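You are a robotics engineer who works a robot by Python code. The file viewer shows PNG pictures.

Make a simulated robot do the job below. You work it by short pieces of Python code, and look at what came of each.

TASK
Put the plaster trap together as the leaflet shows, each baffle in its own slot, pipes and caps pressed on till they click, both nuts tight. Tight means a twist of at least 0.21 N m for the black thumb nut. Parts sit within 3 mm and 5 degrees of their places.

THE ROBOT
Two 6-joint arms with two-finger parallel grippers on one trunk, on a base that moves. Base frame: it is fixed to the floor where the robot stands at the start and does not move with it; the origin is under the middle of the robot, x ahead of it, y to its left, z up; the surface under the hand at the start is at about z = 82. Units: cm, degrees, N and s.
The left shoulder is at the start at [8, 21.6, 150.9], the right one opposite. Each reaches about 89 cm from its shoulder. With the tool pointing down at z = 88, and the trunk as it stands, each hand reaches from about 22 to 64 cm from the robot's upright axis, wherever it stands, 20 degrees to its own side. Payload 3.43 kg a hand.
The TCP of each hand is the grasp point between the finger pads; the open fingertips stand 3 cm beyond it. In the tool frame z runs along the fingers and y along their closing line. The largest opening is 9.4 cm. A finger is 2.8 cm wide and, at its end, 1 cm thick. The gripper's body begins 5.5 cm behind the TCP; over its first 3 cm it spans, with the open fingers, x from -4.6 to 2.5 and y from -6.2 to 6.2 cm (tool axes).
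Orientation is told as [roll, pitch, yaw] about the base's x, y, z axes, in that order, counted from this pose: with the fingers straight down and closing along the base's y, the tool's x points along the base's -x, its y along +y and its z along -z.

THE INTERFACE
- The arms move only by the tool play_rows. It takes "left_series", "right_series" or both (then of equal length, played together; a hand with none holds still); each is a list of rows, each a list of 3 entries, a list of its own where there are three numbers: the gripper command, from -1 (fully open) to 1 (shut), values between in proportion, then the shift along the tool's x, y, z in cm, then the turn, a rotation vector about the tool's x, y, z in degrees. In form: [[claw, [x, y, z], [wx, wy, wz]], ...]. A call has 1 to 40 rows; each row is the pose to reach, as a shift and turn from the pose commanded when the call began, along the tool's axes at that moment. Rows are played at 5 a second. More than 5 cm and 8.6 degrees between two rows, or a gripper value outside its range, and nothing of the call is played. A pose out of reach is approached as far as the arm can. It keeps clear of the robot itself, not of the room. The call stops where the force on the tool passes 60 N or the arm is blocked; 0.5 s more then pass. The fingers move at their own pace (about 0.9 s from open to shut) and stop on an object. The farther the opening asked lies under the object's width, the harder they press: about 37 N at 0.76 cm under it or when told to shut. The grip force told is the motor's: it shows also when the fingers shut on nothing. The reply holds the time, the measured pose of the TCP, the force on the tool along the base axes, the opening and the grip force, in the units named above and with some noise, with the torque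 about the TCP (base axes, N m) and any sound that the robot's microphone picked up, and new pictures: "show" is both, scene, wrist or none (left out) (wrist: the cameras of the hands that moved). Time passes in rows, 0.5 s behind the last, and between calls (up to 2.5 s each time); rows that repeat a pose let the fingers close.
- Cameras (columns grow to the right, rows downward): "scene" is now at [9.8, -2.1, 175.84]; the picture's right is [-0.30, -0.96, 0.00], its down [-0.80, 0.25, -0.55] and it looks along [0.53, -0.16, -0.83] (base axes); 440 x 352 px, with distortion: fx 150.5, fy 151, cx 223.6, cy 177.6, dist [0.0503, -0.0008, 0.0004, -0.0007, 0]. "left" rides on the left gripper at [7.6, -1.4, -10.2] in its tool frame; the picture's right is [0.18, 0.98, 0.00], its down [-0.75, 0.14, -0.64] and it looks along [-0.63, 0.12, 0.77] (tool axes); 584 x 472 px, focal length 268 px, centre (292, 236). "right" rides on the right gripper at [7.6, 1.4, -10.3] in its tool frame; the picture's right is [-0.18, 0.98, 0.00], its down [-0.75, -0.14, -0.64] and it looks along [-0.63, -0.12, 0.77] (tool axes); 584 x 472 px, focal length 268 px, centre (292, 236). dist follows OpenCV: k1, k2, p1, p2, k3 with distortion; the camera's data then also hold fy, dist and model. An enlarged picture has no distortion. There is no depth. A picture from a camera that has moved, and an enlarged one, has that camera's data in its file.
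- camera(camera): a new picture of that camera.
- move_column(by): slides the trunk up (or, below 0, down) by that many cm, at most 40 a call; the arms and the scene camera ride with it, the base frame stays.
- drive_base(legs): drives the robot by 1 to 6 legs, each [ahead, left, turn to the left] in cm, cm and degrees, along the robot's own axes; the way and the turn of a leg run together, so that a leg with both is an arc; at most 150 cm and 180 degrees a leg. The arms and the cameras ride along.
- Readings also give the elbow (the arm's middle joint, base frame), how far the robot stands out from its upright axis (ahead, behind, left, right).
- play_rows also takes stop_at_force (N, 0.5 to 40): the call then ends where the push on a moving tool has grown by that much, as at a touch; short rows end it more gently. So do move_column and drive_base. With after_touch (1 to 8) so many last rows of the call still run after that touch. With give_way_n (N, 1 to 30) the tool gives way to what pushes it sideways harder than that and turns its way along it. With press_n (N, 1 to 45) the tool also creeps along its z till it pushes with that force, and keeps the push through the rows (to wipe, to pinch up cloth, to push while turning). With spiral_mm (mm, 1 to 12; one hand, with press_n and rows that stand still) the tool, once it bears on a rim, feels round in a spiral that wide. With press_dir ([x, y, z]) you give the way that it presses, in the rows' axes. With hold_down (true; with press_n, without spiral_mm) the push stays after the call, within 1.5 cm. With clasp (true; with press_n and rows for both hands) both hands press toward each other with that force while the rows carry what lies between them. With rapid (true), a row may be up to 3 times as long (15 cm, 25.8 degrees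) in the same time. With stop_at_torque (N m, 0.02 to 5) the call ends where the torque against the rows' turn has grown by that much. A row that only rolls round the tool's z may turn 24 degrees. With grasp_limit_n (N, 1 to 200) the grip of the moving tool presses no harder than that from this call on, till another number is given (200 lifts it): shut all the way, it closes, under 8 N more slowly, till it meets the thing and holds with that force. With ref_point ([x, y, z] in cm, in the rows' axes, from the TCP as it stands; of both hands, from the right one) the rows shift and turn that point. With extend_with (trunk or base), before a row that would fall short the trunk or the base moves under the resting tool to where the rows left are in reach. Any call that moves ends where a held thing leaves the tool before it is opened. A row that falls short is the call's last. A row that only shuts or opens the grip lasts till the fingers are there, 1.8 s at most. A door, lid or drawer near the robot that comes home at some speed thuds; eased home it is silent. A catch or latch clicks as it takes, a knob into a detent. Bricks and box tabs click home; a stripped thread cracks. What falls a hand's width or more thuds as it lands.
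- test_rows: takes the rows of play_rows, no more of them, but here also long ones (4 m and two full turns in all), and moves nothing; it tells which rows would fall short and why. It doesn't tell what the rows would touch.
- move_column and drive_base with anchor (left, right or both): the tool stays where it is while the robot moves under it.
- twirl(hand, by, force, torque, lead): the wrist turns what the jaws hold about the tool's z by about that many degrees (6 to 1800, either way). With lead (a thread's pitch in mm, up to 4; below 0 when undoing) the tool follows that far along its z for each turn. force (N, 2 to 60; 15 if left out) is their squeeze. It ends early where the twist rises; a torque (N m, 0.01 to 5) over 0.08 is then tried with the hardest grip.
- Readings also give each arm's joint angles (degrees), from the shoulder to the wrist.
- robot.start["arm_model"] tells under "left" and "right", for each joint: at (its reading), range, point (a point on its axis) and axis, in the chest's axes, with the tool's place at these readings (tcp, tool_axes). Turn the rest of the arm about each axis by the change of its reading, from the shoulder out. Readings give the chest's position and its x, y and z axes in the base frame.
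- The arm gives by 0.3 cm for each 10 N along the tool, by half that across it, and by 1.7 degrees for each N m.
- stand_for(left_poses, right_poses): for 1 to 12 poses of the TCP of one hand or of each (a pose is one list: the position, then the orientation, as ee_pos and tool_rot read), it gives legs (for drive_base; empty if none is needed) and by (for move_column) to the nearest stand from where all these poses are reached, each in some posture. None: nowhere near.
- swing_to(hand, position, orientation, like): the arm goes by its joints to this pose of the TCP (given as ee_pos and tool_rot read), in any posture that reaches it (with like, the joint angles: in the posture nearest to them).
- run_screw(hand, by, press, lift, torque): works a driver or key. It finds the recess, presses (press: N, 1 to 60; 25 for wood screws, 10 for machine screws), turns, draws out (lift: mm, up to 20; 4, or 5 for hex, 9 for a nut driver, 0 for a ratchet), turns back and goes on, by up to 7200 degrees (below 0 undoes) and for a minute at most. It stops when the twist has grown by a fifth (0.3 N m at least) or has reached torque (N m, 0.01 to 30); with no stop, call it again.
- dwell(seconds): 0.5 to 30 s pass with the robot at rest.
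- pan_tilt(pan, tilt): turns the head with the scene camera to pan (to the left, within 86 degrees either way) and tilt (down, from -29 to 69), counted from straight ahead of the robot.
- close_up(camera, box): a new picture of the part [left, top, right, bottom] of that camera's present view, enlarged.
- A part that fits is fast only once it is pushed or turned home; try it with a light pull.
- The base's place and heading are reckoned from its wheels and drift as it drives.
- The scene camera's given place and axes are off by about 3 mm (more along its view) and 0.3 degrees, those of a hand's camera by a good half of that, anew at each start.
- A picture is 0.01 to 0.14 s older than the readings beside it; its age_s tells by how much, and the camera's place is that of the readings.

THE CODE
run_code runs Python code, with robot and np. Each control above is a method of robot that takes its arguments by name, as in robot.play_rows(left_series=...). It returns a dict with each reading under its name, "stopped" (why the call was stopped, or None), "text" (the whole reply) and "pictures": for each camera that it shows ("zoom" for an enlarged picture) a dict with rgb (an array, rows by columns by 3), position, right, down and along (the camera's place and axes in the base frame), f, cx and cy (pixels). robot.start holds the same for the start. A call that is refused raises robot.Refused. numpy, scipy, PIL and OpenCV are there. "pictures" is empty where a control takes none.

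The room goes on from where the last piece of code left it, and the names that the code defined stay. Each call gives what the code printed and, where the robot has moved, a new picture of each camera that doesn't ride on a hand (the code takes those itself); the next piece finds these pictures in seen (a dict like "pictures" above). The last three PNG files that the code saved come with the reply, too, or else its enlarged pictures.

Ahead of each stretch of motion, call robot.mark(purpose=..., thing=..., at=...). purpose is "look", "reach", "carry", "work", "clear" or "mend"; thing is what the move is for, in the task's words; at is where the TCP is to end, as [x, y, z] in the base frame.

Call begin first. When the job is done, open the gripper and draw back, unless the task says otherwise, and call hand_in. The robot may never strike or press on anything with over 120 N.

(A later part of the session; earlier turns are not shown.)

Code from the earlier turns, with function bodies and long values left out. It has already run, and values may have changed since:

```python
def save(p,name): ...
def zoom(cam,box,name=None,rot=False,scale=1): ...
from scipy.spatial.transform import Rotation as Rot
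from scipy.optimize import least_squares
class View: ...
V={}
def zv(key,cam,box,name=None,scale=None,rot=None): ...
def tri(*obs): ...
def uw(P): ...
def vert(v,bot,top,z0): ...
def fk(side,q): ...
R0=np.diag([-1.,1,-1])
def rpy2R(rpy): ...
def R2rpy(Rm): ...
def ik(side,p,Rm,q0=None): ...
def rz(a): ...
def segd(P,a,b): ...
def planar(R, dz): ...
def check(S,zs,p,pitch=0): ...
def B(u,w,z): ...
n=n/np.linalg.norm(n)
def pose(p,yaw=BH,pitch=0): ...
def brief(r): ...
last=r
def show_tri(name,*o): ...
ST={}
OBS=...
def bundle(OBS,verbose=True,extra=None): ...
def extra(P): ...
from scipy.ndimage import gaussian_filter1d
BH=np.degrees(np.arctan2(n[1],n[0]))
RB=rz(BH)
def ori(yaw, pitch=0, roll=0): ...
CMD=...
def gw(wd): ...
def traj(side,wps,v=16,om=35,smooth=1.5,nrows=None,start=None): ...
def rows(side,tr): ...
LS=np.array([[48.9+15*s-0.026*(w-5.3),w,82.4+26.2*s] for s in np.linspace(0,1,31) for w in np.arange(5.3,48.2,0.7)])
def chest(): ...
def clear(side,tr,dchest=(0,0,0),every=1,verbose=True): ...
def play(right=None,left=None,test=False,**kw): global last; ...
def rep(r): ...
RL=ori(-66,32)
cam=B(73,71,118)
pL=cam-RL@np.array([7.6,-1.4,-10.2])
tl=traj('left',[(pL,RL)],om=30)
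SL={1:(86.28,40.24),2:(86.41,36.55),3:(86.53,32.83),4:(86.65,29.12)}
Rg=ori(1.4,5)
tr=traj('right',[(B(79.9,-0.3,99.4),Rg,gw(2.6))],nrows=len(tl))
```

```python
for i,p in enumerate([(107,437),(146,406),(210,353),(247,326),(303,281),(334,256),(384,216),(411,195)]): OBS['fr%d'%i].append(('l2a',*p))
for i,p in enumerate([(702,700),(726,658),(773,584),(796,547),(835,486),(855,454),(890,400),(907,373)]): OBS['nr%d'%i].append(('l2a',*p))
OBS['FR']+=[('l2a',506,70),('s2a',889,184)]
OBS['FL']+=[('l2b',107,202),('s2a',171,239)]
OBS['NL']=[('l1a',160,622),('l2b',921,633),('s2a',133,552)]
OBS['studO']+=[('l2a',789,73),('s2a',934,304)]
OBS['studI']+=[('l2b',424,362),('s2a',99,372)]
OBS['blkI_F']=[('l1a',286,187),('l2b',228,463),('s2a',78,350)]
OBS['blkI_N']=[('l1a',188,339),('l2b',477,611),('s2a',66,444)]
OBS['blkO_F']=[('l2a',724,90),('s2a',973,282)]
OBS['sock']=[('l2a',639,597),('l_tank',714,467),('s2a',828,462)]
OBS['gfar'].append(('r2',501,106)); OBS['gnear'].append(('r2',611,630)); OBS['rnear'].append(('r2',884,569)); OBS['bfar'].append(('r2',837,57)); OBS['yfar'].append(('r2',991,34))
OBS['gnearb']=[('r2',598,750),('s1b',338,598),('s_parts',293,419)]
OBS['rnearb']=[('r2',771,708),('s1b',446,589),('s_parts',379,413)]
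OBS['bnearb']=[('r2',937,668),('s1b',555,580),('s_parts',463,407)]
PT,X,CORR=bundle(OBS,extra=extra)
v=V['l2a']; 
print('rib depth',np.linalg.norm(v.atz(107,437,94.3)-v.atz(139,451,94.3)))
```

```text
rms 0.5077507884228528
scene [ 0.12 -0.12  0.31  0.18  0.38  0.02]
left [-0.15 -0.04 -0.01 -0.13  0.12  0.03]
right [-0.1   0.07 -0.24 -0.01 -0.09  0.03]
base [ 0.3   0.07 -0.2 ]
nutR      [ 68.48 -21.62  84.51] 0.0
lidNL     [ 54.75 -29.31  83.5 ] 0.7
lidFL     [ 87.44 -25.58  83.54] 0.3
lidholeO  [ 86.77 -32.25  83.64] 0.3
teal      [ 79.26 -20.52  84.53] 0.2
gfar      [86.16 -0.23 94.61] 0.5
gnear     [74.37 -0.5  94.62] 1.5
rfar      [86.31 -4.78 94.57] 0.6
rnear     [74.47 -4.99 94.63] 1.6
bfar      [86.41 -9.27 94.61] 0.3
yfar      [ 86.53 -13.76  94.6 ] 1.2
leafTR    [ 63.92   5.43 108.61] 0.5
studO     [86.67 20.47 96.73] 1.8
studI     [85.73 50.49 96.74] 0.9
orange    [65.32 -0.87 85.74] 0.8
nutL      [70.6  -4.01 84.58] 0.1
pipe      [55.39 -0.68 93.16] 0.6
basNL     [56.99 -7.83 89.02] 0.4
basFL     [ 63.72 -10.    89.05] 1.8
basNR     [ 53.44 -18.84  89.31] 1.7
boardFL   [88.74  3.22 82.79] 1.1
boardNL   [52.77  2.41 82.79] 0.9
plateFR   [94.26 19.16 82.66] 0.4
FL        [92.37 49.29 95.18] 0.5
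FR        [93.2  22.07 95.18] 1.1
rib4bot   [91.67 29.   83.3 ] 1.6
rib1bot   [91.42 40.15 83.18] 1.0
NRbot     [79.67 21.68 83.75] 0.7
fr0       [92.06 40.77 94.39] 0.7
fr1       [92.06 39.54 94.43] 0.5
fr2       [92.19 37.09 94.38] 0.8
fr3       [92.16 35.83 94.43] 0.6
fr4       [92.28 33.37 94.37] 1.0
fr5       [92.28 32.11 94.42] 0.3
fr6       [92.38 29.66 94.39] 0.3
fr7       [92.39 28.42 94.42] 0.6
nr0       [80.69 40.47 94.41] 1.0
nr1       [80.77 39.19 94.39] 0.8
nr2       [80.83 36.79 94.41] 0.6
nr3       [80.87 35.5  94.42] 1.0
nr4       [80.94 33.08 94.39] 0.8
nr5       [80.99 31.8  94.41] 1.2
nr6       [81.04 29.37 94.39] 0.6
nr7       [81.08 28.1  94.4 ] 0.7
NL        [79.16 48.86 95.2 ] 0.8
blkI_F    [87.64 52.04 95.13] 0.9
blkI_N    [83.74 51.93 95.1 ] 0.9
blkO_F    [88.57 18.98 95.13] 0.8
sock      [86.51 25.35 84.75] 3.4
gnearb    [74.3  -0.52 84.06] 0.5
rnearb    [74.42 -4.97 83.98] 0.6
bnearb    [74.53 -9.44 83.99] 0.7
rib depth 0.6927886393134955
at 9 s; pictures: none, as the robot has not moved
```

```python
def hold(side,g,k=1):
    p,Rm,_=CMD[side]; return [(p,Rm,g)]*k
def after(tr,g,k=1): return tr+[(tr[-1][0],tr[-1][1],g)]*k
SL={1:(86.04,39.99),2:(86.17,36.30),3:(86.28,32.59),4:(86.38,28.89)}; TY=1.65
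robot.mark(purpose='reach',thing='green baffle',at=B(80.2,-0.36,94.9).tolist())
tr=after(traj('right',[(B(80.2,-0.36,94.9),ori(1.3,5),gw(2.0))],v=8),1.0,2)
r=play(right=tr)
zv('r3','right',[130,0,470,275],'a.png')
F=np.array(r['right_ft_force'])
if 0.1<r['right_gripper_width']<0.7 and np.linalg.norm(F)<15:
    tgt=B(SL[3][0]-0.07,SL[3][1],107.2)
    tr=traj('right',[(B(80.2,-0.36,100.0),),(B(82.5,4,105),),(B(86.2,14,109.3),ori(TY,5)),(B(86.2,28,109.3),),(tgt,)],v=15,smooth=1.2)
    clear('right',tr,every=3)
    robot.mark(purpose='carry',thing='green baffle',at=tgt.tolist())
    r=play(right=tr)
    zv('r4','right',[190,0,410,178],'b.png'); zv('l4','left',[185,125,325,238],'c.png')
```

```text
right at [80.06 -0.25 94.94] off [-0.14  0.11  0.04] rot off [ 0.3  -0.19 -0.09]
t 11.0 stop None F(u,w,z) [-1.19  0.63  4.2 ] T [0.1  0.01 0.02] grip 0.47 37.1 q [13.7, 2.3, 0.0, 95.6, 0.4, -92.8, -1.3] chest z 150.78
  > left_mean force: [-0.18, -0.34, -0.11]
  > right_mean force: [0.0, 0.7, 3.49]
  > right joints allow a turn about the tool's z of: [170.0, -170.0]
right rows 17 ik err 0.00 arm clear 4.1 (row 7) hand clear 5.2 ext 59.2 wrist -112 roll -1..35
right at [ 86.42  32.38 107.26] off [ 0.21 -0.21  0.06] rot off [ 0.1  -0.1  -0.06]
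t 14.8 stop None F(u,w,z) [-0.46 -0.63 -0.2 ] T [ 0.01  0.01 -0.02] grip 0.48 37.3 q [-23.5, 32.9, 0.0, 73.3, -3.0, -102.1, 34.7] chest z 150.77
  > right joints allow a turn about the tool's z of: [130.0, -200.0]
at 15 s; pictures: scene, a.png, b.png, c.png
```

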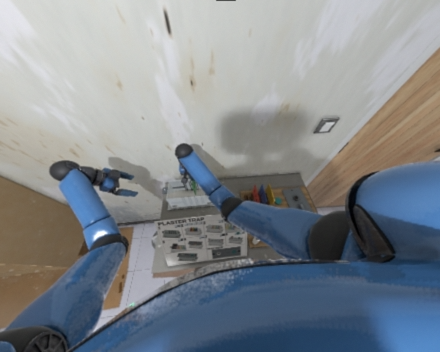

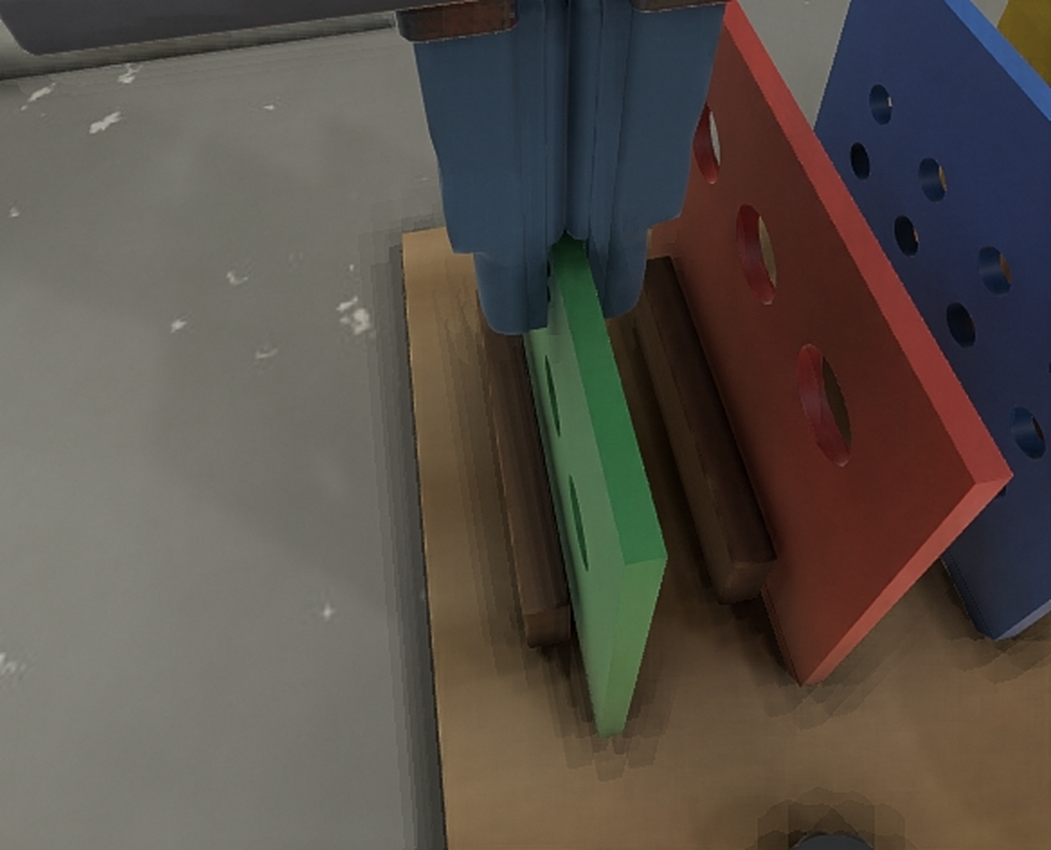

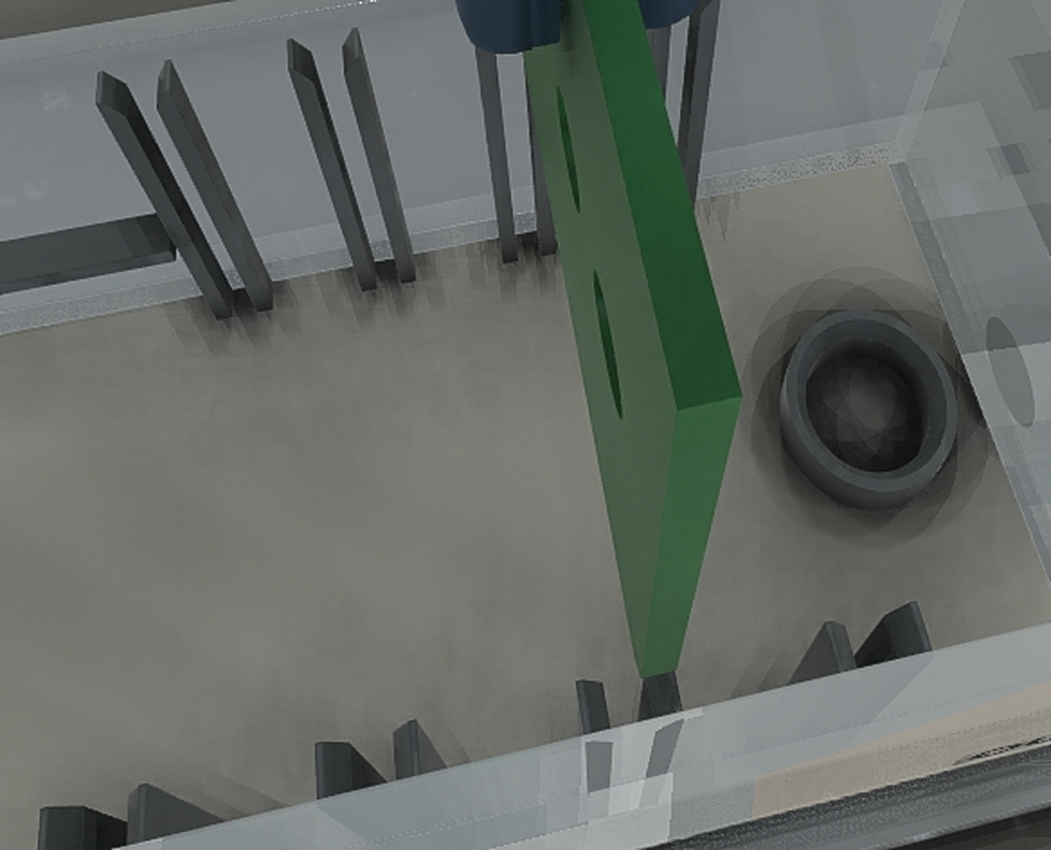

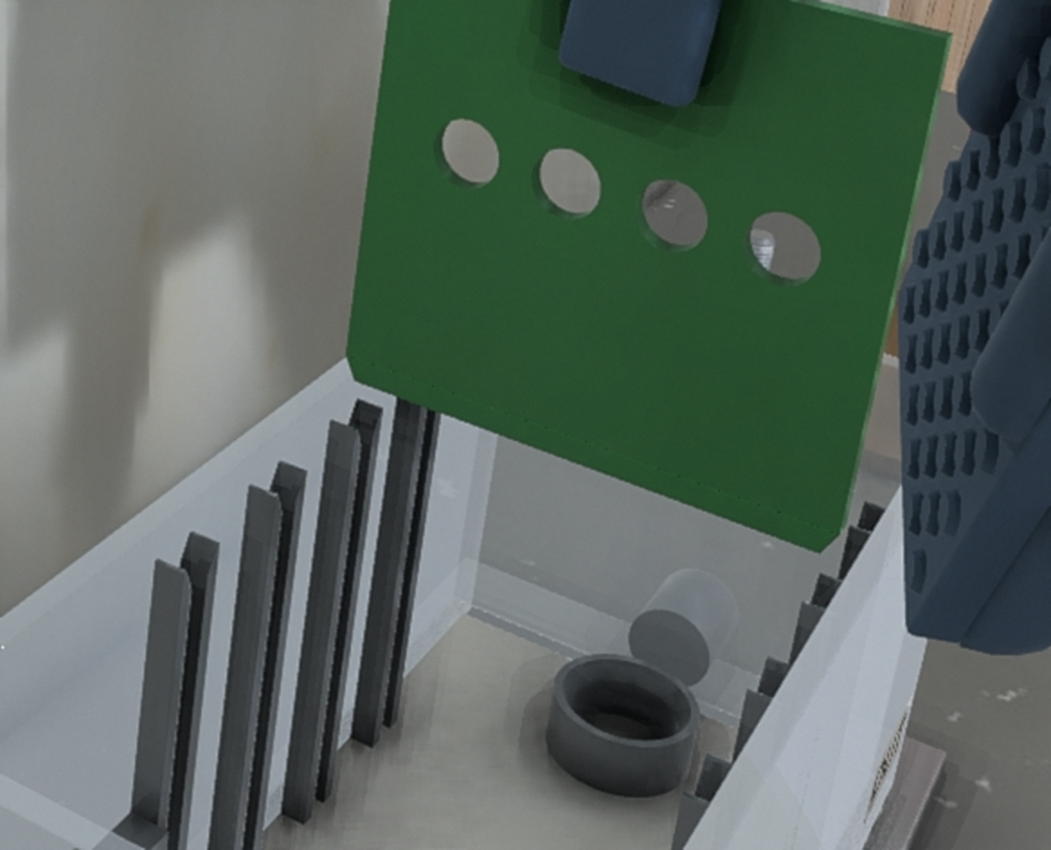

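```python
ST['r4']=('right','r4',1); ST['l4']=('left','l2',1)
for k,p in {'nr0':(41,807),'nr1':(143,783),'nr2':(317,742),'nr3':(413,719),'nr4':(578,682),'nr5':(675,672),'nr6':(829,621),'nr7':(916,601),'fr0':(101,71),'fr1':(168,60),'fr2':(292,38),'fr3':(355,28),'sock':(870,402)}.items(): OBS[k].append(('r4',*p))
OBS['sock']=[o for o in OBS['sock'] if o[0]!='s2a']
OBS['h_nb']=[('r4',642,679),('l4',839,536)]
OBS['h_nt']=[('r4',677,410),('l4',946,39)]
PT,X,CORR=bundle(OBS,extra=extra,verbose=False)
print(X[:18].reshape(3,6))
for k in ('h_nb','h_nt','nr4','nr5','fr4','fr5','sock','studO','studI'): print(k,uw(PT[k]))
import copy
def cview(key,corr=None):
    pos,Rr=(corr or CORR)(key); v=copy.copy(V[key]); v.pos=pos; v.r=Rr@v.r; v.d=Rr@v.d; v.a=Rr@v.a; return v
v=cview('l4'); nrm=RB@rz(TY)@np.array([0,1.,0])
for nm,p in {'far chamf':(346,357),'far bot':(355,380),'near bot':(820,552),'near chamf':(839,536)}.items(): print(nm,uw(v.plane(*p,PT['h_nb'],nrm)))
print('cam corr r4',uw(cview('r4').pos-V['r4'].pos))
```

```text
[[ 0.11 -0.07  0.37  0.22  0.36  0.01]
 [-0.12 -0.02  0.01 -0.13  0.1   0.03]
 [-0.03  0.04 -0.21 -0.1  -0.05  0.03]]
h_nb [80.64 32.31 95.8 ]
h_nt [ 80.64  32.35 106.85]
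nr4 [80.93 33.13 94.46]
nr5 [80.87 31.78 94.49]
fr4 [92.25 33.4  94.43]
fr5 [92.25 32.15 94.49]
sock [86.4  25.48 84.88]
studO [86.66 20.5  96.79]
studI [85.73 50.49 96.79]
far chamf [92.44 32.65 95.75]
far bot [92.13 32.64 95.25]
near bot [80.93 32.32 95.27]
near chamf [80.63 32.31 95.79]
cam corr r4 [-0.14  0.02  0.15]
at 15 s; pictures: none, as the robot has not moved
```

```python
CAMT={'right':np.array([7.6,1.4,-10.3]),'left':np.array([7.6,-1.4,-10.2])}
def campose(v,side='right'):
    p,Rm,_=CMD[side]; return uw(v.pos-(p+Rm@CAMT[side]))
print(campose(V['r4'])); zv('r4b','right',[190,0,410,178],'a.png'); print(campose(V['r4b']))
print(robot.camera(camera='right')['text'])
```

```text
[ 0.17 -0.29  0.  ]
[ 0.17 -0.29  0.  ]
taken
at 15 s; pictures: a.png
```

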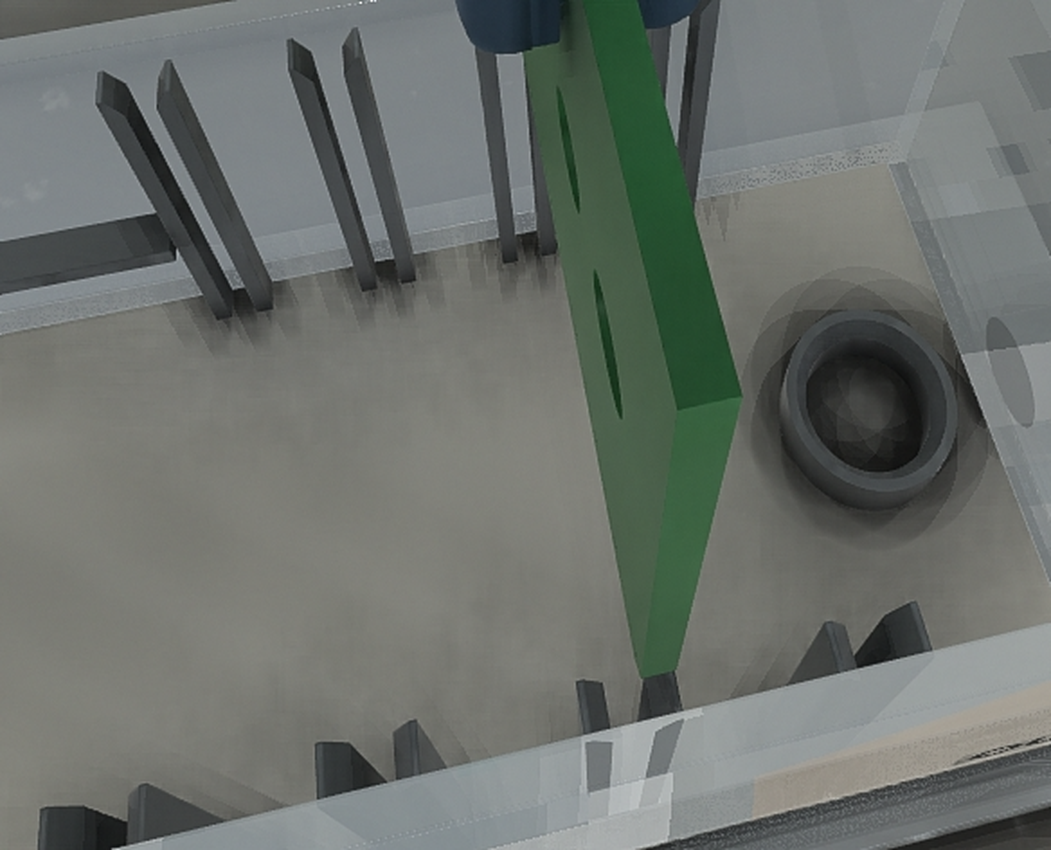

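```python
def down(dxy,dz,first=0.0,step=0.9,g=None,Rm=None):
    p,Rc,g0=CMD['right']; g=g0 if g is None else g; Rm=Rc if Rm is None else Rm
    p1=p+B(dxy[0],dxy[1],-first); tr=[(p1,Rm,g)]
    N=int(np.ceil((dz-first)/step))
    return tr+[(p1+np.array([0,0,-(dz-first)*i/N]),Rm,g) for i in range(1,N+1)]
tr=down((-0.28,0.37),12.3); clear('right',tr,every=4)
robot.mark(purpose='carry',thing='green baffle',at=tr[-1][0].tolist())
r=play(right=tr,stop_at_force=8)
zv('r5','right',[150,0,450,240],'a.png'); zv('l5','left',[185,110,325,223],'b.png');
```

```text
right rows 15 ik err 0.00 arm clear 5.5 (row 14) hand clear 11.0 ext 64.9 wrist -99 roll 36..37
right at [85.95 32.78 95.36] off [ 0.02 -0.18  0.46] rot off [ 0.   -0.1  -0.07]
t 20.7 stop stopped in row 15 (right hand): the force on the tool changed by as much as was asked; the commanded pose now lies on the row's line, as far along as the tool got F(u,w,z) [ 2.89 -0.42 -1.5 ] T [-0.02 -0.03  0.03] grip 0.48 36.7 q [-24.2, 33.3, 0.0, 51.2, -3.1, -80.3, 36.5] chest z 150.87
  > right joints allow a turn about the tool's z of: [130.0, -200.0]
  > stopped in row 15 (right hand): the force on the tool changed by as much as was asked; the commanded pose now lies on the row's line, as far along as the tool got
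at 21 s; pictures: scene, a.png, b.png
```

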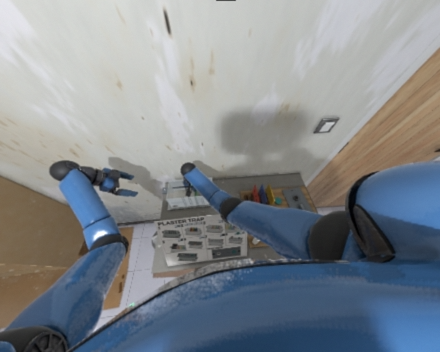

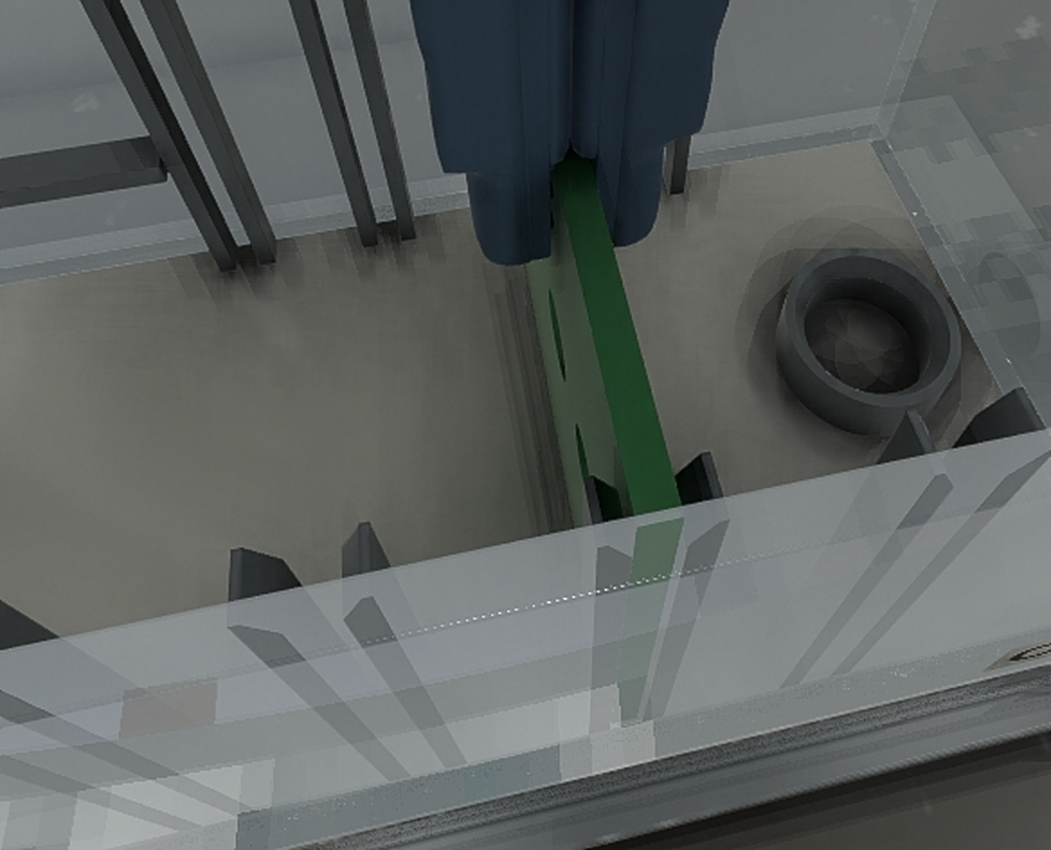

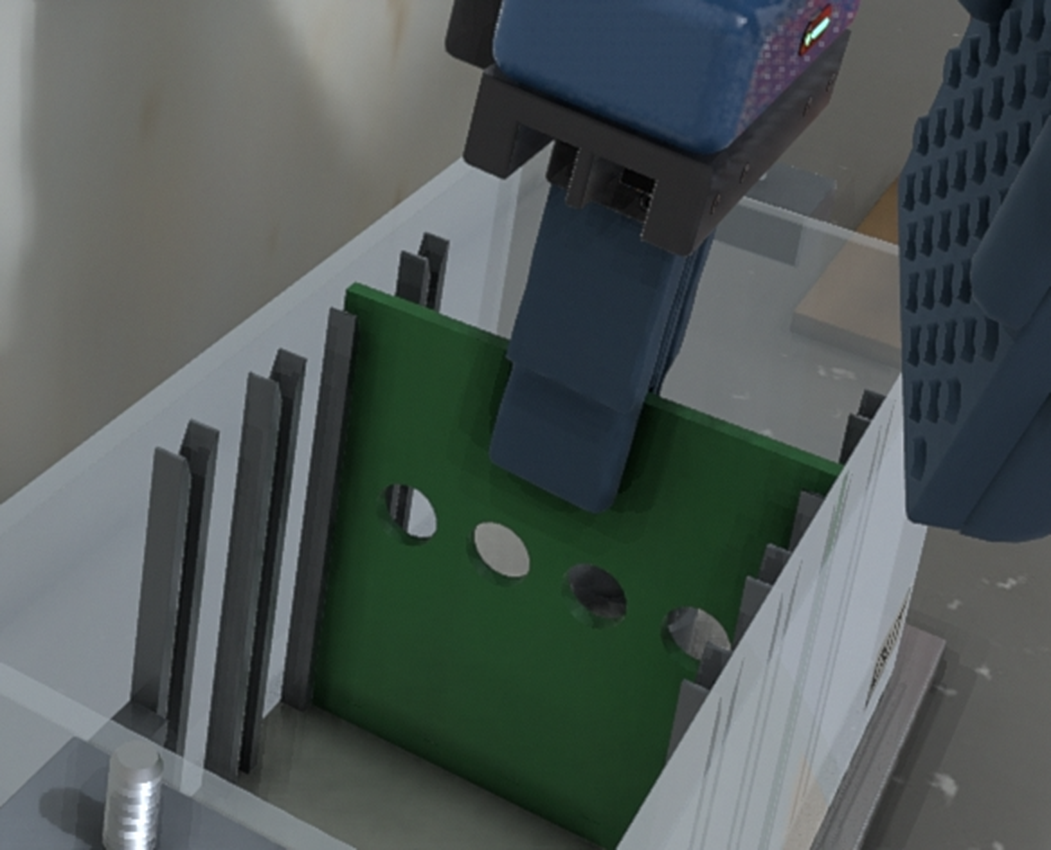

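```python
def resync(line_xy):
    p=CMD['right'][0]; q=uw(p); CMD['right'][0]=B((q[0]+line_xy[0])/2,(q[1]+line_xy[1])/2,q[2])
resync(uw(tr[-1][0])[:2])
def release(wd,k=1): 
    tr=hold('right',gw(wd),k); return tr,[tr[-1][0],tr[-1][1],tr[-1][2]]
def fetch_baffle(name,prev,c,yaw,pitch,slot,carry):
    p=uw(CMD['right'][0]); du=0.25*pitch/12
    t0,st=release(1.9)
    robot.mark(purpose='clear',thing=prev,at=B(p[0],p[1],100.5).tolist())
    tr=t0+traj('right',[(B(p[0],p[1],100.8),),(B(p[0]-1,p[1]-5,103.5),),(B(82,6,104),ori(yaw,pitch),gw(2.6)),(B(c[0]-du,c[1],101.5),),(B(c[0]-du,c[1],98.6),)],start=st,v=17,smooth=1.2)
    o=clear('right',tr,every=2); assert o[:,2].min()>2.3 and o[:,1].max()<0.3
    robot.mark(purpose='reach',thing=name,at=B(c[0]-du,c[1],94.9).tolist())
    tr=tr[:-1]+after(traj('right',[(B(c[0]-du,c[1],94.9),None,gw(2.2))],start=list(tr[-2]),v=9),1.0,2)
    r=play(right=tr); assert not r['stopped']
    zv('rg_'+name[:3],'right',[130,0,470,275],'a.png')
    assert 0.1<r['right_gripper_width']<0.7 and np.linalg.norm(r['right_ft_force'])<15
    tgt=B(SL[slot][0]-du-0.22,SL[slot][1]+0.3,107.7)
    tr=traj('right',[(B(c[0]-du,c[1],100.0),)]+carry+[(B(86.0,14,109.8),ori(TY,pitch)),(B(86.0,SL[slot][1]-4,109.8),),(tgt,)],v=15,smooth=1.2)
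    o=clear('right',tr,every=2); assert o[:,2].min()>2.3 and o[:,1].max()<0.3
    robot.mark(purpose='carry',thing=name,at=tgt.tolist())
    r=play(right=tr)
    return r
r=fetch_baffle('red baffle','green baffle',(80.39,-4.89),1.1,12,1,[(B(82.3,0,104.5),)])
zv('r6','right',[170,0,410,194],'b.png'); zv('l6','left',[190,115,340,236],'c.png');
```

```text
right rows 17 ik err 0.00 arm clear 3.9 (row 8) hand clear 5.4 ext 64.6 wrist -103 roll -8..37
right at [80.16 -5.09 94.97] off [ 0.02 -0.2   0.07] rot off [ 0.   -0.1   0.08]
t 26.3 stop None F(u,w,z) [0.03 0.32 0.9 ] T [-0.01 -0.01  0.01] grip 0.83 36.9 q [21.3, -1.3, 0.0, 98.8, 2.0, -85.4, -9.0] chest z 150.87
  > left_mean force: [0.39, -0.42, 0.35]
  > right_mean force: [0.23, 0.29, 0.68]
  > right joints allow a turn about the tool's z of: [180.0, -160.0]
Traceback (most recent call last):
  File "code27", line 23, in <module>
    r=fetch_baffle('red baffle','green baffle',(80.39,-4.89),1.1,12,1,[(B(82.3,0,104.5),)])
  File "code27", line 16, in fetch_baffle
    assert 0.1<r['right_gripper_width']<0.7 and np.linalg.norm(r['right_ft_force'])<15
           ^^^^^^^^^^^^^^^^^^^^^^^^^^^^^^^^^^^^^^^^^^^^^^^^^^^^^^^^^^^^^^^^^^^^^^^^^^^
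AssertionError
at 26 s; pictures: scene, a.png
```

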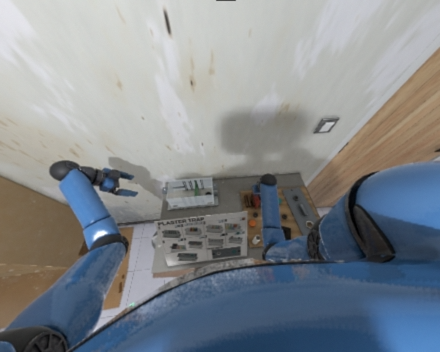

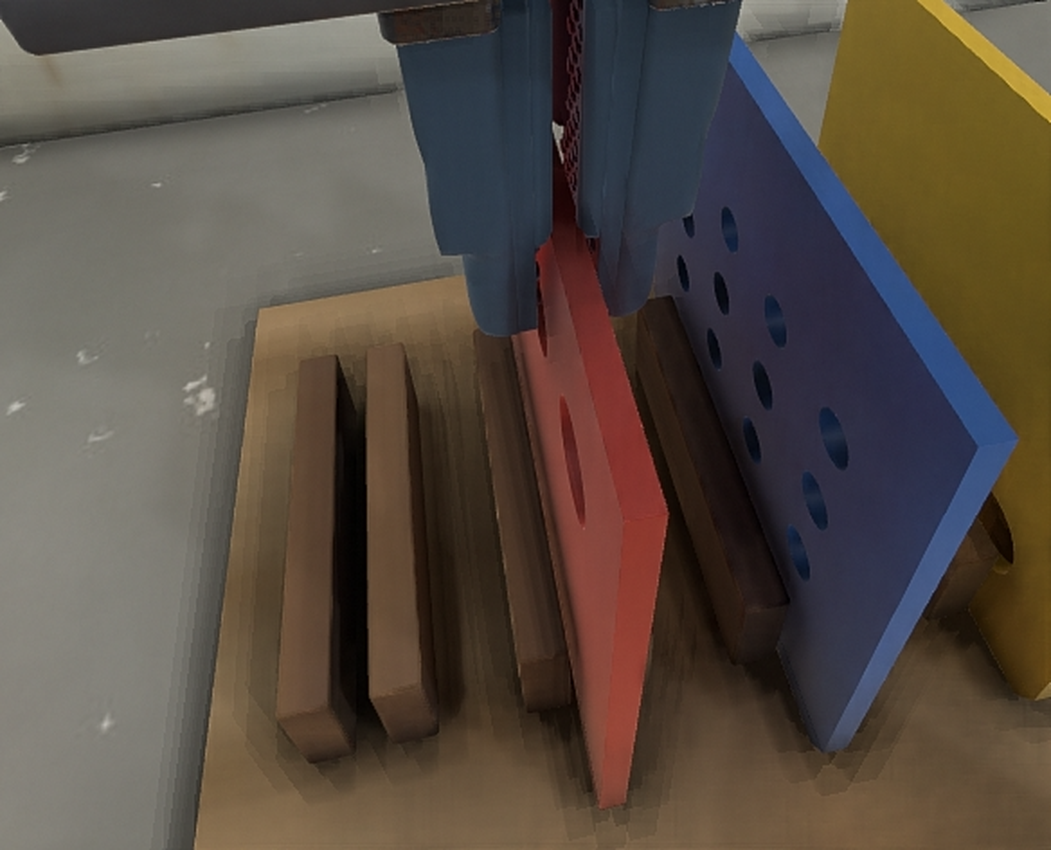

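```python
p,Rm,_=CMD['right']; p2=p+B(-0.1,0.15,0.55)
robot.mark(purpose='mend',thing='red baffle',at=p2.tolist())
r=play(right=[(p,Rm,gw(1.5)),(p2,Rm,gw(1.5)),(p2,Rm,1.0),(p2,Rm,1.0)])
zv('rg_red','right',[130,0,470,275],'a.png')
def carry_baffle(name,c,pitch,slot,carry,du,zg):
    dz=zg-94.9
    tgt=B(SL[slot][0]-du-0.22,SL[slot][1]+0.3,107.7+dz); p=uw(CMD['right'][0])
    tr=traj('right',[(B(p[0],p[1],100.2+dz),)]+carry+[(B(86.0,14,109.8+dz),ori(TY,pitch)),(B(86.0,SL[slot][1]-4,109.8+dz),),(tgt,)],v=15,smooth=1.2)
    o=clear('right',tr,every=2); assert o[:,2].min()>2.3 and o[:,1].max()<0.3
    robot.mark(purpose='carry',thing=name,at=tgt.tolist())
    return play(right=tr)
assert 0.1<r['right_gripper_width']<0.6 and np.linalg.norm(r['right_ft_force'])<15
r=carry_baffle('red baffle',(80.39,-4.89),12,1,[(B(82.3,0,105),)],0.35,95.45)
zv('r6','right',[170,0,410,194],'b.png'); zv('l6','left',[190,115,340,236],'c.png');
```

```text
right at [80.04 -4.89 95.37] off [ 0.   -0.15 -0.08] rot off [-0.   -0.    0.08]
t 27.9 stop None F(u,w,z) [ 0.32 -0.03  0.2 ] T [0.03 0.03 0.01] grip 0.46 36.8 q [21.0, -1.5, 0.0, 99.9, 1.9, -86.3, -8.6] chest z 150.87
  > left_mean force: [0.02, 0.04, -0.16]
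  > right_mean force: [0.15, 0.03, 0.11]
  > right joints allow a turn about the tool's z of: [180.0, -160.0]
right rows 21 ik err 0.00 arm clear 4.6 (row 10) hand clear 6.7 ext 61.3 wrist -109 roll -8..43
right at [ 85.34  40.1  108.03] off [-0.13 -0.19 -0.22] rot off [-0.09 -0.1   0.11]
t 32.6 stop None F(u,w,z) [ 0.07 -0.29 -0.4 ] T [-0.    0.01 -0.03] grip 0.46 36.9 q [-32.0, 37.8, 0.0, 65.4, -8.5, -94.4, 42.6] chest z 150.87
  > right joints allow a turn about the tool's z of: [130.0, -210.0]
at 33 s; pictures: scene, a.png, b.png, c.png
```

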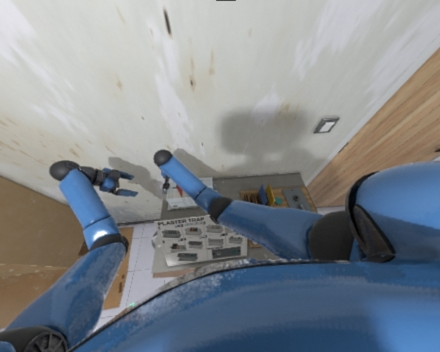

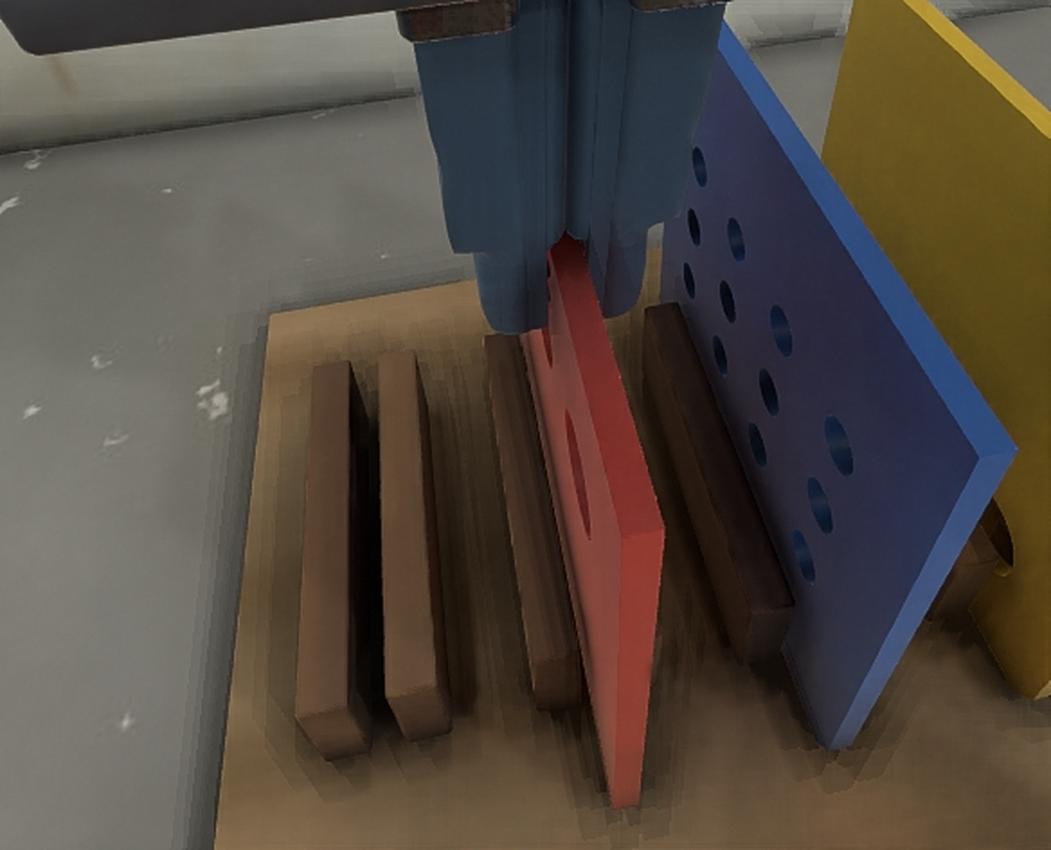

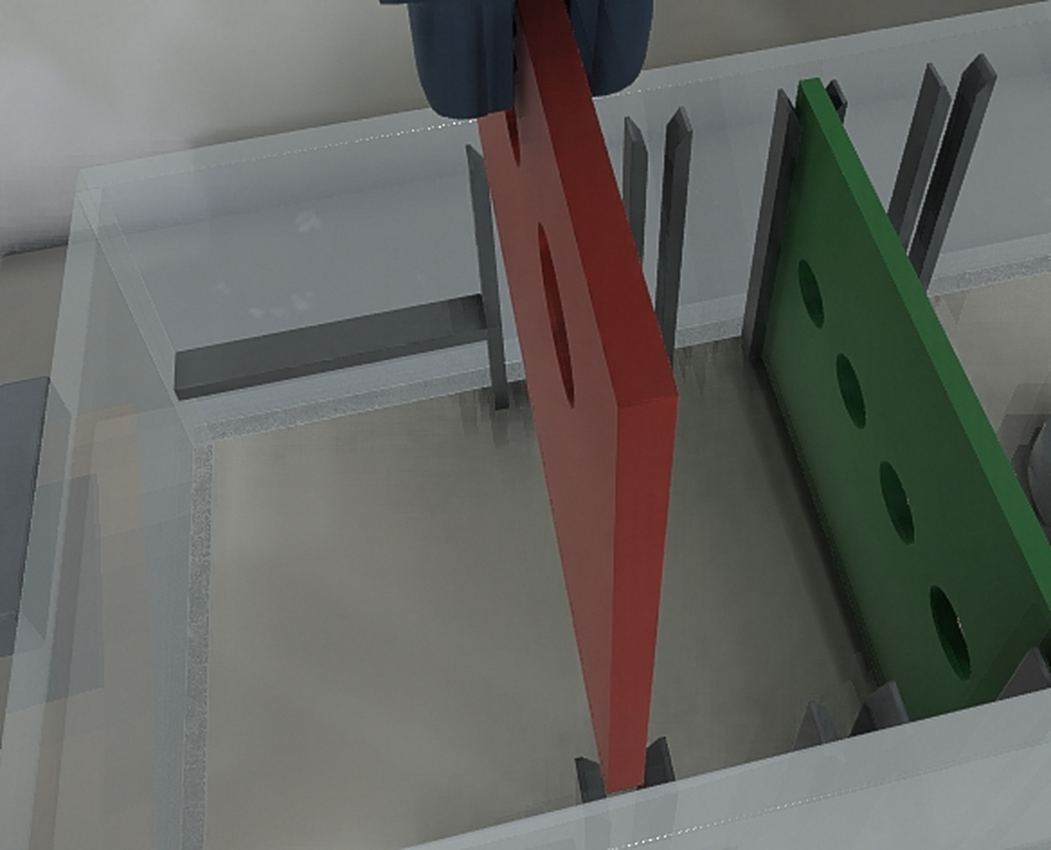

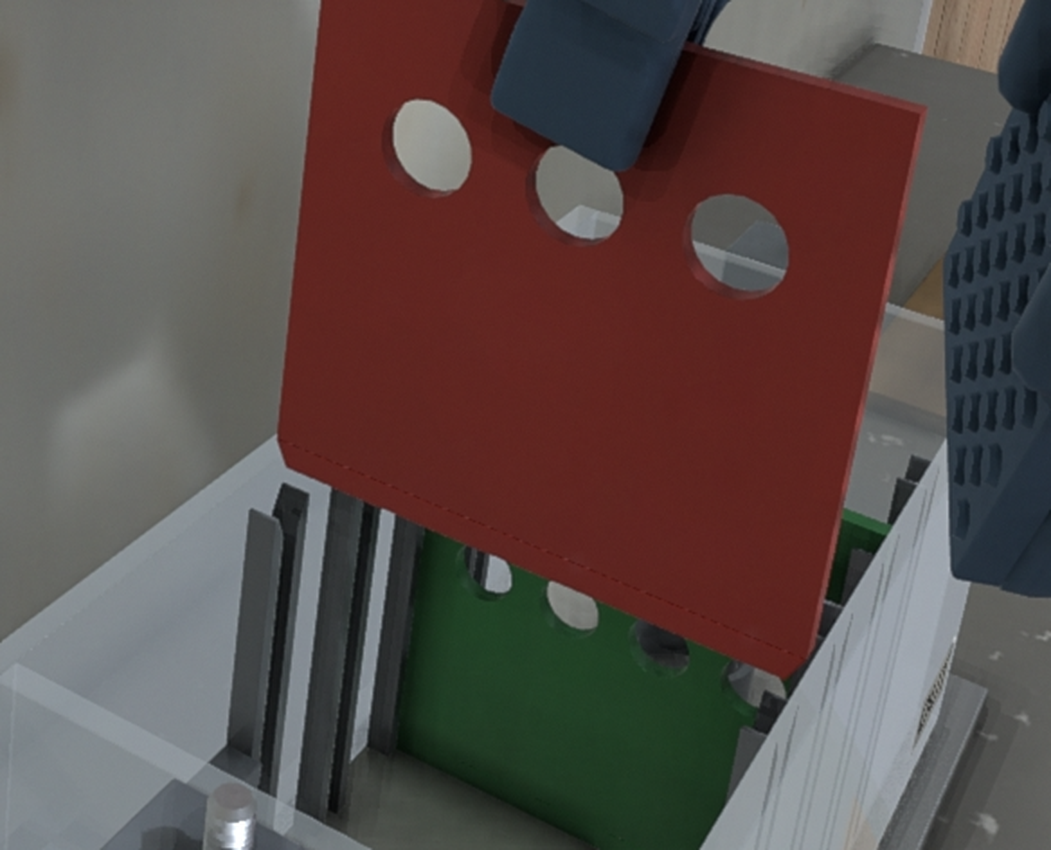

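```python
V['l4'].pos,V['l4'].r,V['l4'].d,V['l4'].a=V['l2a'].pos,V['l2a'].r,V['l2a'].d,V['l2a'].a
OBS.pop('h_nb'); OBS.pop('h_nt')
ST['r6']=('right','r6',1)
for k,p in {'nr0':(576,758),'nr1':(665,737),'nr2':(810,701),'nr3':(895,680),'fr0':(468,145),'fr2':(627,117),'fr3':(683,107),'fr4':(780,90),'fr6':(929,63),'fr7':(981,53),'FL':(79,169)}.items(): OBS[k].append(('r6',*p))
PT,X,CORR=bundle(OBS,extra=extra,verbose=False); print(X[:18].reshape(3,6))
LREF=cview('l2a')
def resect(key,obs,base=None,sp=0.08,sr=0.15):
    v0=copy.copy(V[key])
    if base is not None: v0.pos,v0.r,v0.d,v0.a=base.pos,base.r,base.d,base.a
    def mk(x):
        v=copy.copy(v0); Rr=Rot.from_rotvec(np.radians(x[3:])).as_matrix(); v.pos=v0.pos+x[:3]; v.r=Rr@v0.r; v.d=Rr@v0.d; v.a=Rr@v0.a; return v
    if not obs: return v0
    f=lambda x: np.r_[np.concatenate([(mk(x).proj(PT[k])-p)/1.5 for k,p in obs.items()]),x[:3]/sp,x[3:]/sr]
    s=least_squares(f,np.zeros(6)); print(key,'resect',s.x,'max px',(np.abs(s.fun[:-6]).max()*1.5).round(1)); return mk(s.x)
def mount(key,cam='right'):
    v=copy.copy(V[key]); c=X[6*['scene','left','right'].index(cam):][:6]; sg=1 if cam=='scene' else -1
    Rc=np.array([sg*v.r,sg*v.d,v.a]).T; Rr=Rot.from_rotvec(np.radians(Rc@c[3:])).as_matrix()
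    v.pos=v.pos+Rc@c[:3]; v.r=Rr@v.r; v.d=Rr@v.d; v.a=Rr@v.a; return v
vl=resect('l6',{'fr0':(250,508),'fr1':(283,483),'studI':(234,797),'nr0':(738,727),'nr7':(911,455)},LREF)
vr=cview('r6')
nrm=RB@rz(TY)@np.array([0,1.,0])
Pn,e=tri((vr,609,794),(vl,812,657)); print('near chamf',uw(Pn),e); Pt,e=tri((vr,618,406),(vl,921,113)); print('near top',uw(Pt),e)
for nm,p in {'far chamf':(277,436),'far bot':(286,466),'near bot':(787,678)}.items(): print(nm,uw(vl.plane(*p,Pn,nrm)))
for k in ('nr0','nr1','fr0','fr1','sock','studO','studI'): print(k,uw(PT[k]))
```

```text
[[ 0.16 -0.06  0.32  0.23  0.34 -0.  ]
 [-0.12 -0.01 -0.01 -0.12  0.12  0.01]
 [-0.09  0.02 -0.18 -0.13 -0.04  0.04]]
l6 resect [ 0.01  0.02  0.01 -0.    0.05  0.02] max px 1.8
near chamf [79.75 40.25 96.41] [0.05 0.05]
near top [ 79.82  40.29 107.35] [0.01 0.01]
far chamf [91.67 40.6  96.32]
far bot [91.37 40.59 95.7 ]
near bot [80.07 40.26 95.75]
nr0 [80.7  40.52 94.48]
nr1 [80.75 39.18 94.45]
fr0 [92.01 40.82 94.46]
fr1 [92.03 39.55 94.48]
sock [86.4  25.47 84.88]
studO [86.66 20.48 96.79]
studI [85.72 50.49 96.79]
at 33 s; pictures: none, as the robot has not moved
```

```python
tr=down((0.31,-0.18),12.8); clear('right',tr,every=4)
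robot.mark(purpose='carry',thing='red baffle',at=tr[-1][0].tolist())
r=play(right=tr,stop_at_force=8)
zv('r7','right',[150,0,450,240],'a.png'); zv('l7','left',[190,100,340,221],'b.png');
```

```text
right rows 16 ik err 0.00 arm clear 8.0 (row 11) hand clear 9.1 ext 67.2 wrist -90 roll 43..46
right at [85.58 40.13 95.67] off [-0.2   0.02  0.22] rot off [-0.09 -0.1   0.11]
t 38.3 stop None F(u,w,z) [ 1.96 -0.03  2.3 ] T [ 0.04 -0.03 -0.01] grip 0.46 37.2 q [-31.7, 41.5, 0.0, 36.0, -9.0, -68.9, 46.2] chest z 150.84
  > right joints allow a turn about the tool's z of: [120.0, -210.0]
at 38 s; pictures: scene, a.png, b.png
```

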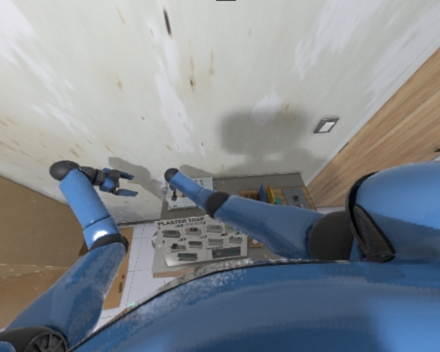

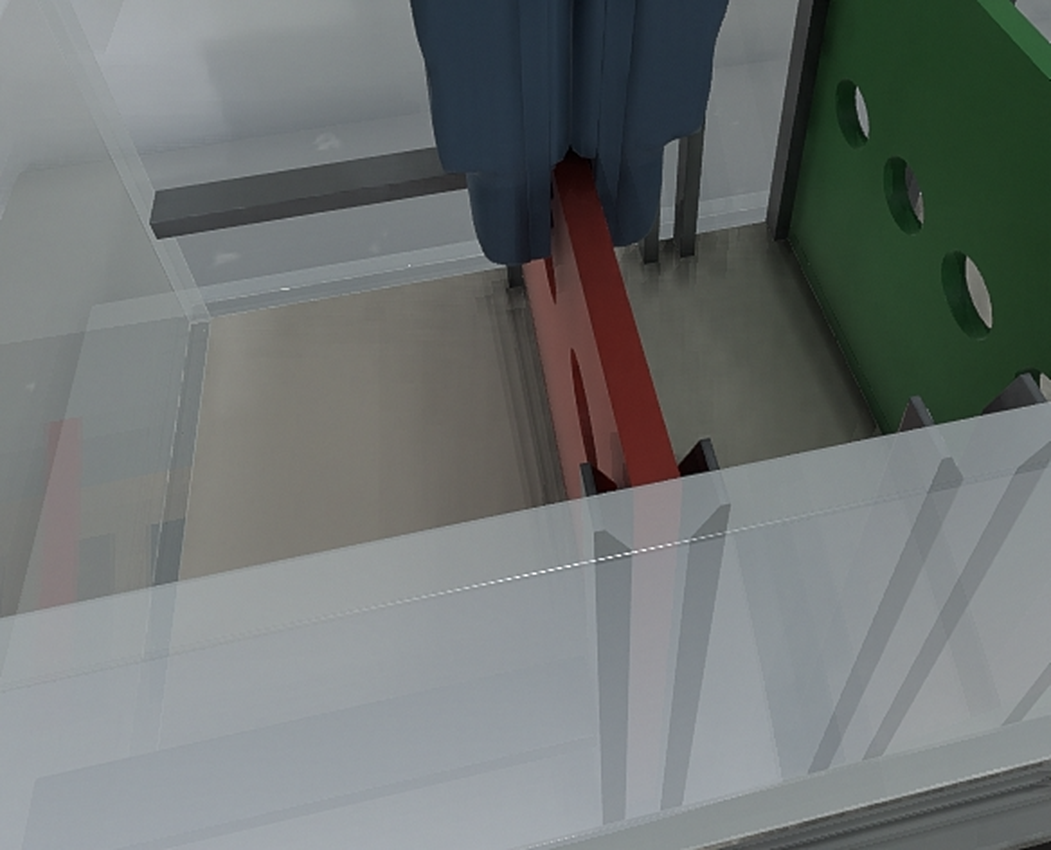

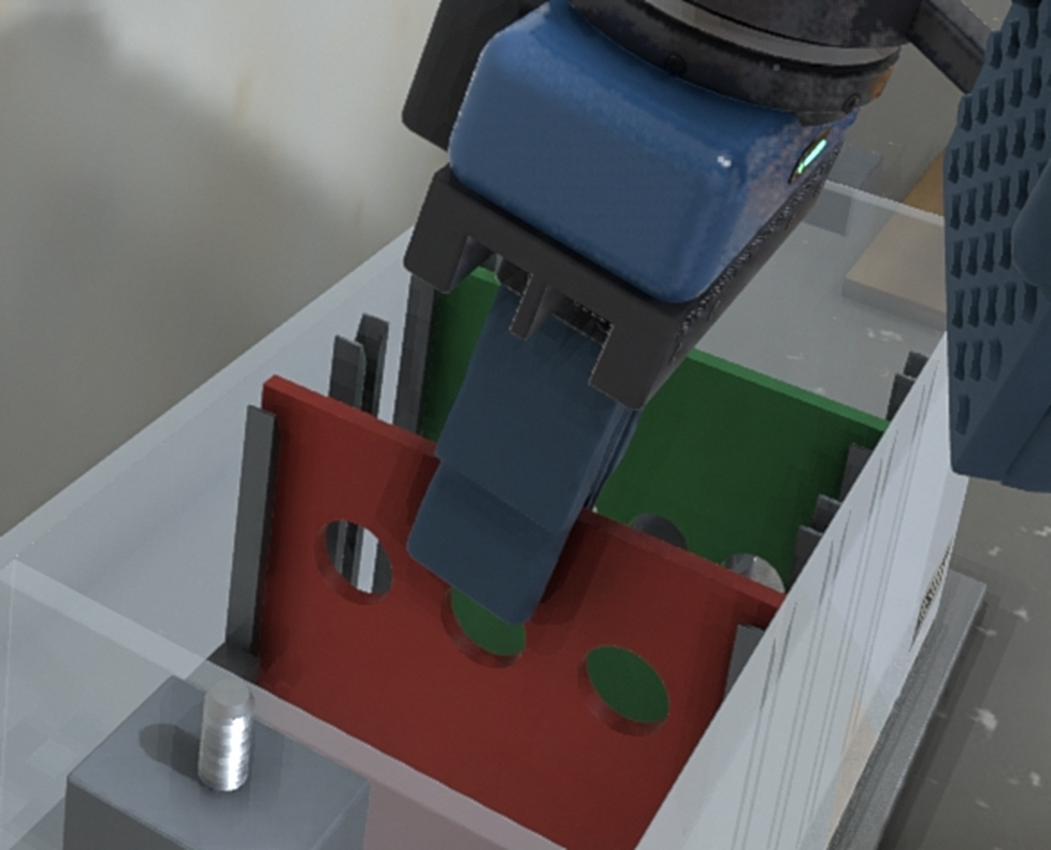

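```python
vl=resect('l7',{'fr0':(248,405),'fr2':(335,334),'studI':(231,693),'nr7':(910,351)},LREF)
print('red top far',uw(vl.plane(263,382,B(86,40.02+0.24,90),nrm)))
def fetch_baffle(name,prev,c,yaw,pitch,zg,du):
    p=uw(CMD['right'][0])
    t0,st=release(1.9)
    robot.mark(purpose='clear',thing=prev,at=B(p[0],p[1],101).tolist())
    tr=t0+traj('right',[(B(p[0],p[1],101.3),),(B(p[0]-1,p[1]-5,103.5),),(B(82,6,104),ori(yaw,pitch),gw(2.6)),(B(c[0]-du,c[1],101.8),),(B(c[0]-du,c[1],98.8),)],start=st,v=17,smooth=1.2)
    o=clear('right',tr,every=2); assert o[:,2].min()>2.3 and o[:,1].max()<0.3
    robot.mark(purpose='reach',thing=name,at=B(c[0]-du,c[1],zg).tolist())
    tr=tr[:-1]+after(traj('right',[(B(c[0]-du,c[1],zg),None,gw(2.2))],start=list(tr[-2]),v=9),1.0,2)
    r=play(right=tr); assert not r['stopped']
    zv('rg_'+name[:3],'right',[130,0,470,275],'a.png')
    assert 0.1<r['right_gripper_width']<0.6 and np.linalg.norm(r['right_ft_force'])<15
def carry_baffle(name,pitch,slot,carry,du,zg):
    dz=zg-94.9
    tgt=B(SL[slot][0]-du+0.1,SL[slot][1]+0.18,107.7+dz); p=uw(CMD['right'][0])
    tr=traj('right',[(B(p[0],p[1],100.4+dz),)]+carry+[(B(86.0,14,109.8+dz),ori(TY,pitch)),(B(86.0,SL[slot][1]-3,109.8+dz),),(tgt,)],v=15,smooth=1.2)
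    o=clear('right',tr,every=2); assert o[:,2].min()>2.3 and o[:,1].max()<0.3
    robot.mark(purpose='carry',thing=name,at=tgt.tolist())
    return play(right=tr)
fetch_baffle('blue baffle','red baffle',(80.48,-9.36+0.15),1.0,6,95.2,0.15)
r=carry_baffle('blue baffle',6,4,[(B(82.3,-2,104),)],0.15,95.2)
zv('r8','right',[170,0,410,194],'b.png'); zv('l8','left',[185,125,325,238],'c.png');
```

```text
l7 resect [-0.01 -0.02 -0.02 -0.03  0.02  0.  ] max px 1.2
red top far [91.96 40.43 94.85]
right rows 21 ik err 0.00 arm clear 3.9 (row 10) hand clear 7.0 ext 67.3 wrist -107 roll -14..46
right at [80.14 -9.32 95.2 ] off [-0.19 -0.11  0.  ] rot off [0.2 0.1 0.1]
t 44.9 stop None F(u,w,z) [-0.51 -0.44 -0.4 ] T [ 0.   -0.02  0.  ] grip 0.46 37.1 q [27.0, 3.7, 0.0, 94.1, 1.7, -92.1, -14.4] chest z 150.8
  > left_mean force: [-0.02, -0.34, -0.29]
  > right_mean force: [0.33, 0.34, 0.54]
  > right joints allow a turn about the tool's z of: [180.0, -150.0]
right rows 18 ik err 0.00 arm clear 4.2 (row 11) hand clear 8.3 ext 56.8 wrist -114 roll -14..32
right at [ 86.18  29.03 107.85] off [-0.15 -0.04 -0.15] rot off [-0.1  -0.   -0.18]
t 48.9 stop None F(u,w,z) [ 0.27 -0.24 -0.8 ] T [ 0.    0.04 -0.01] grip 0.46 36.6 q [-21.0, 29.0, 0.0, 80.9, -3.5, -105.0, 32.0] chest z 150.8
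  > right joints allow a turn about the tool's z of: [140.0, -200.0]
at 49 s; pictures: scene, a.png, b.png, c.png
```

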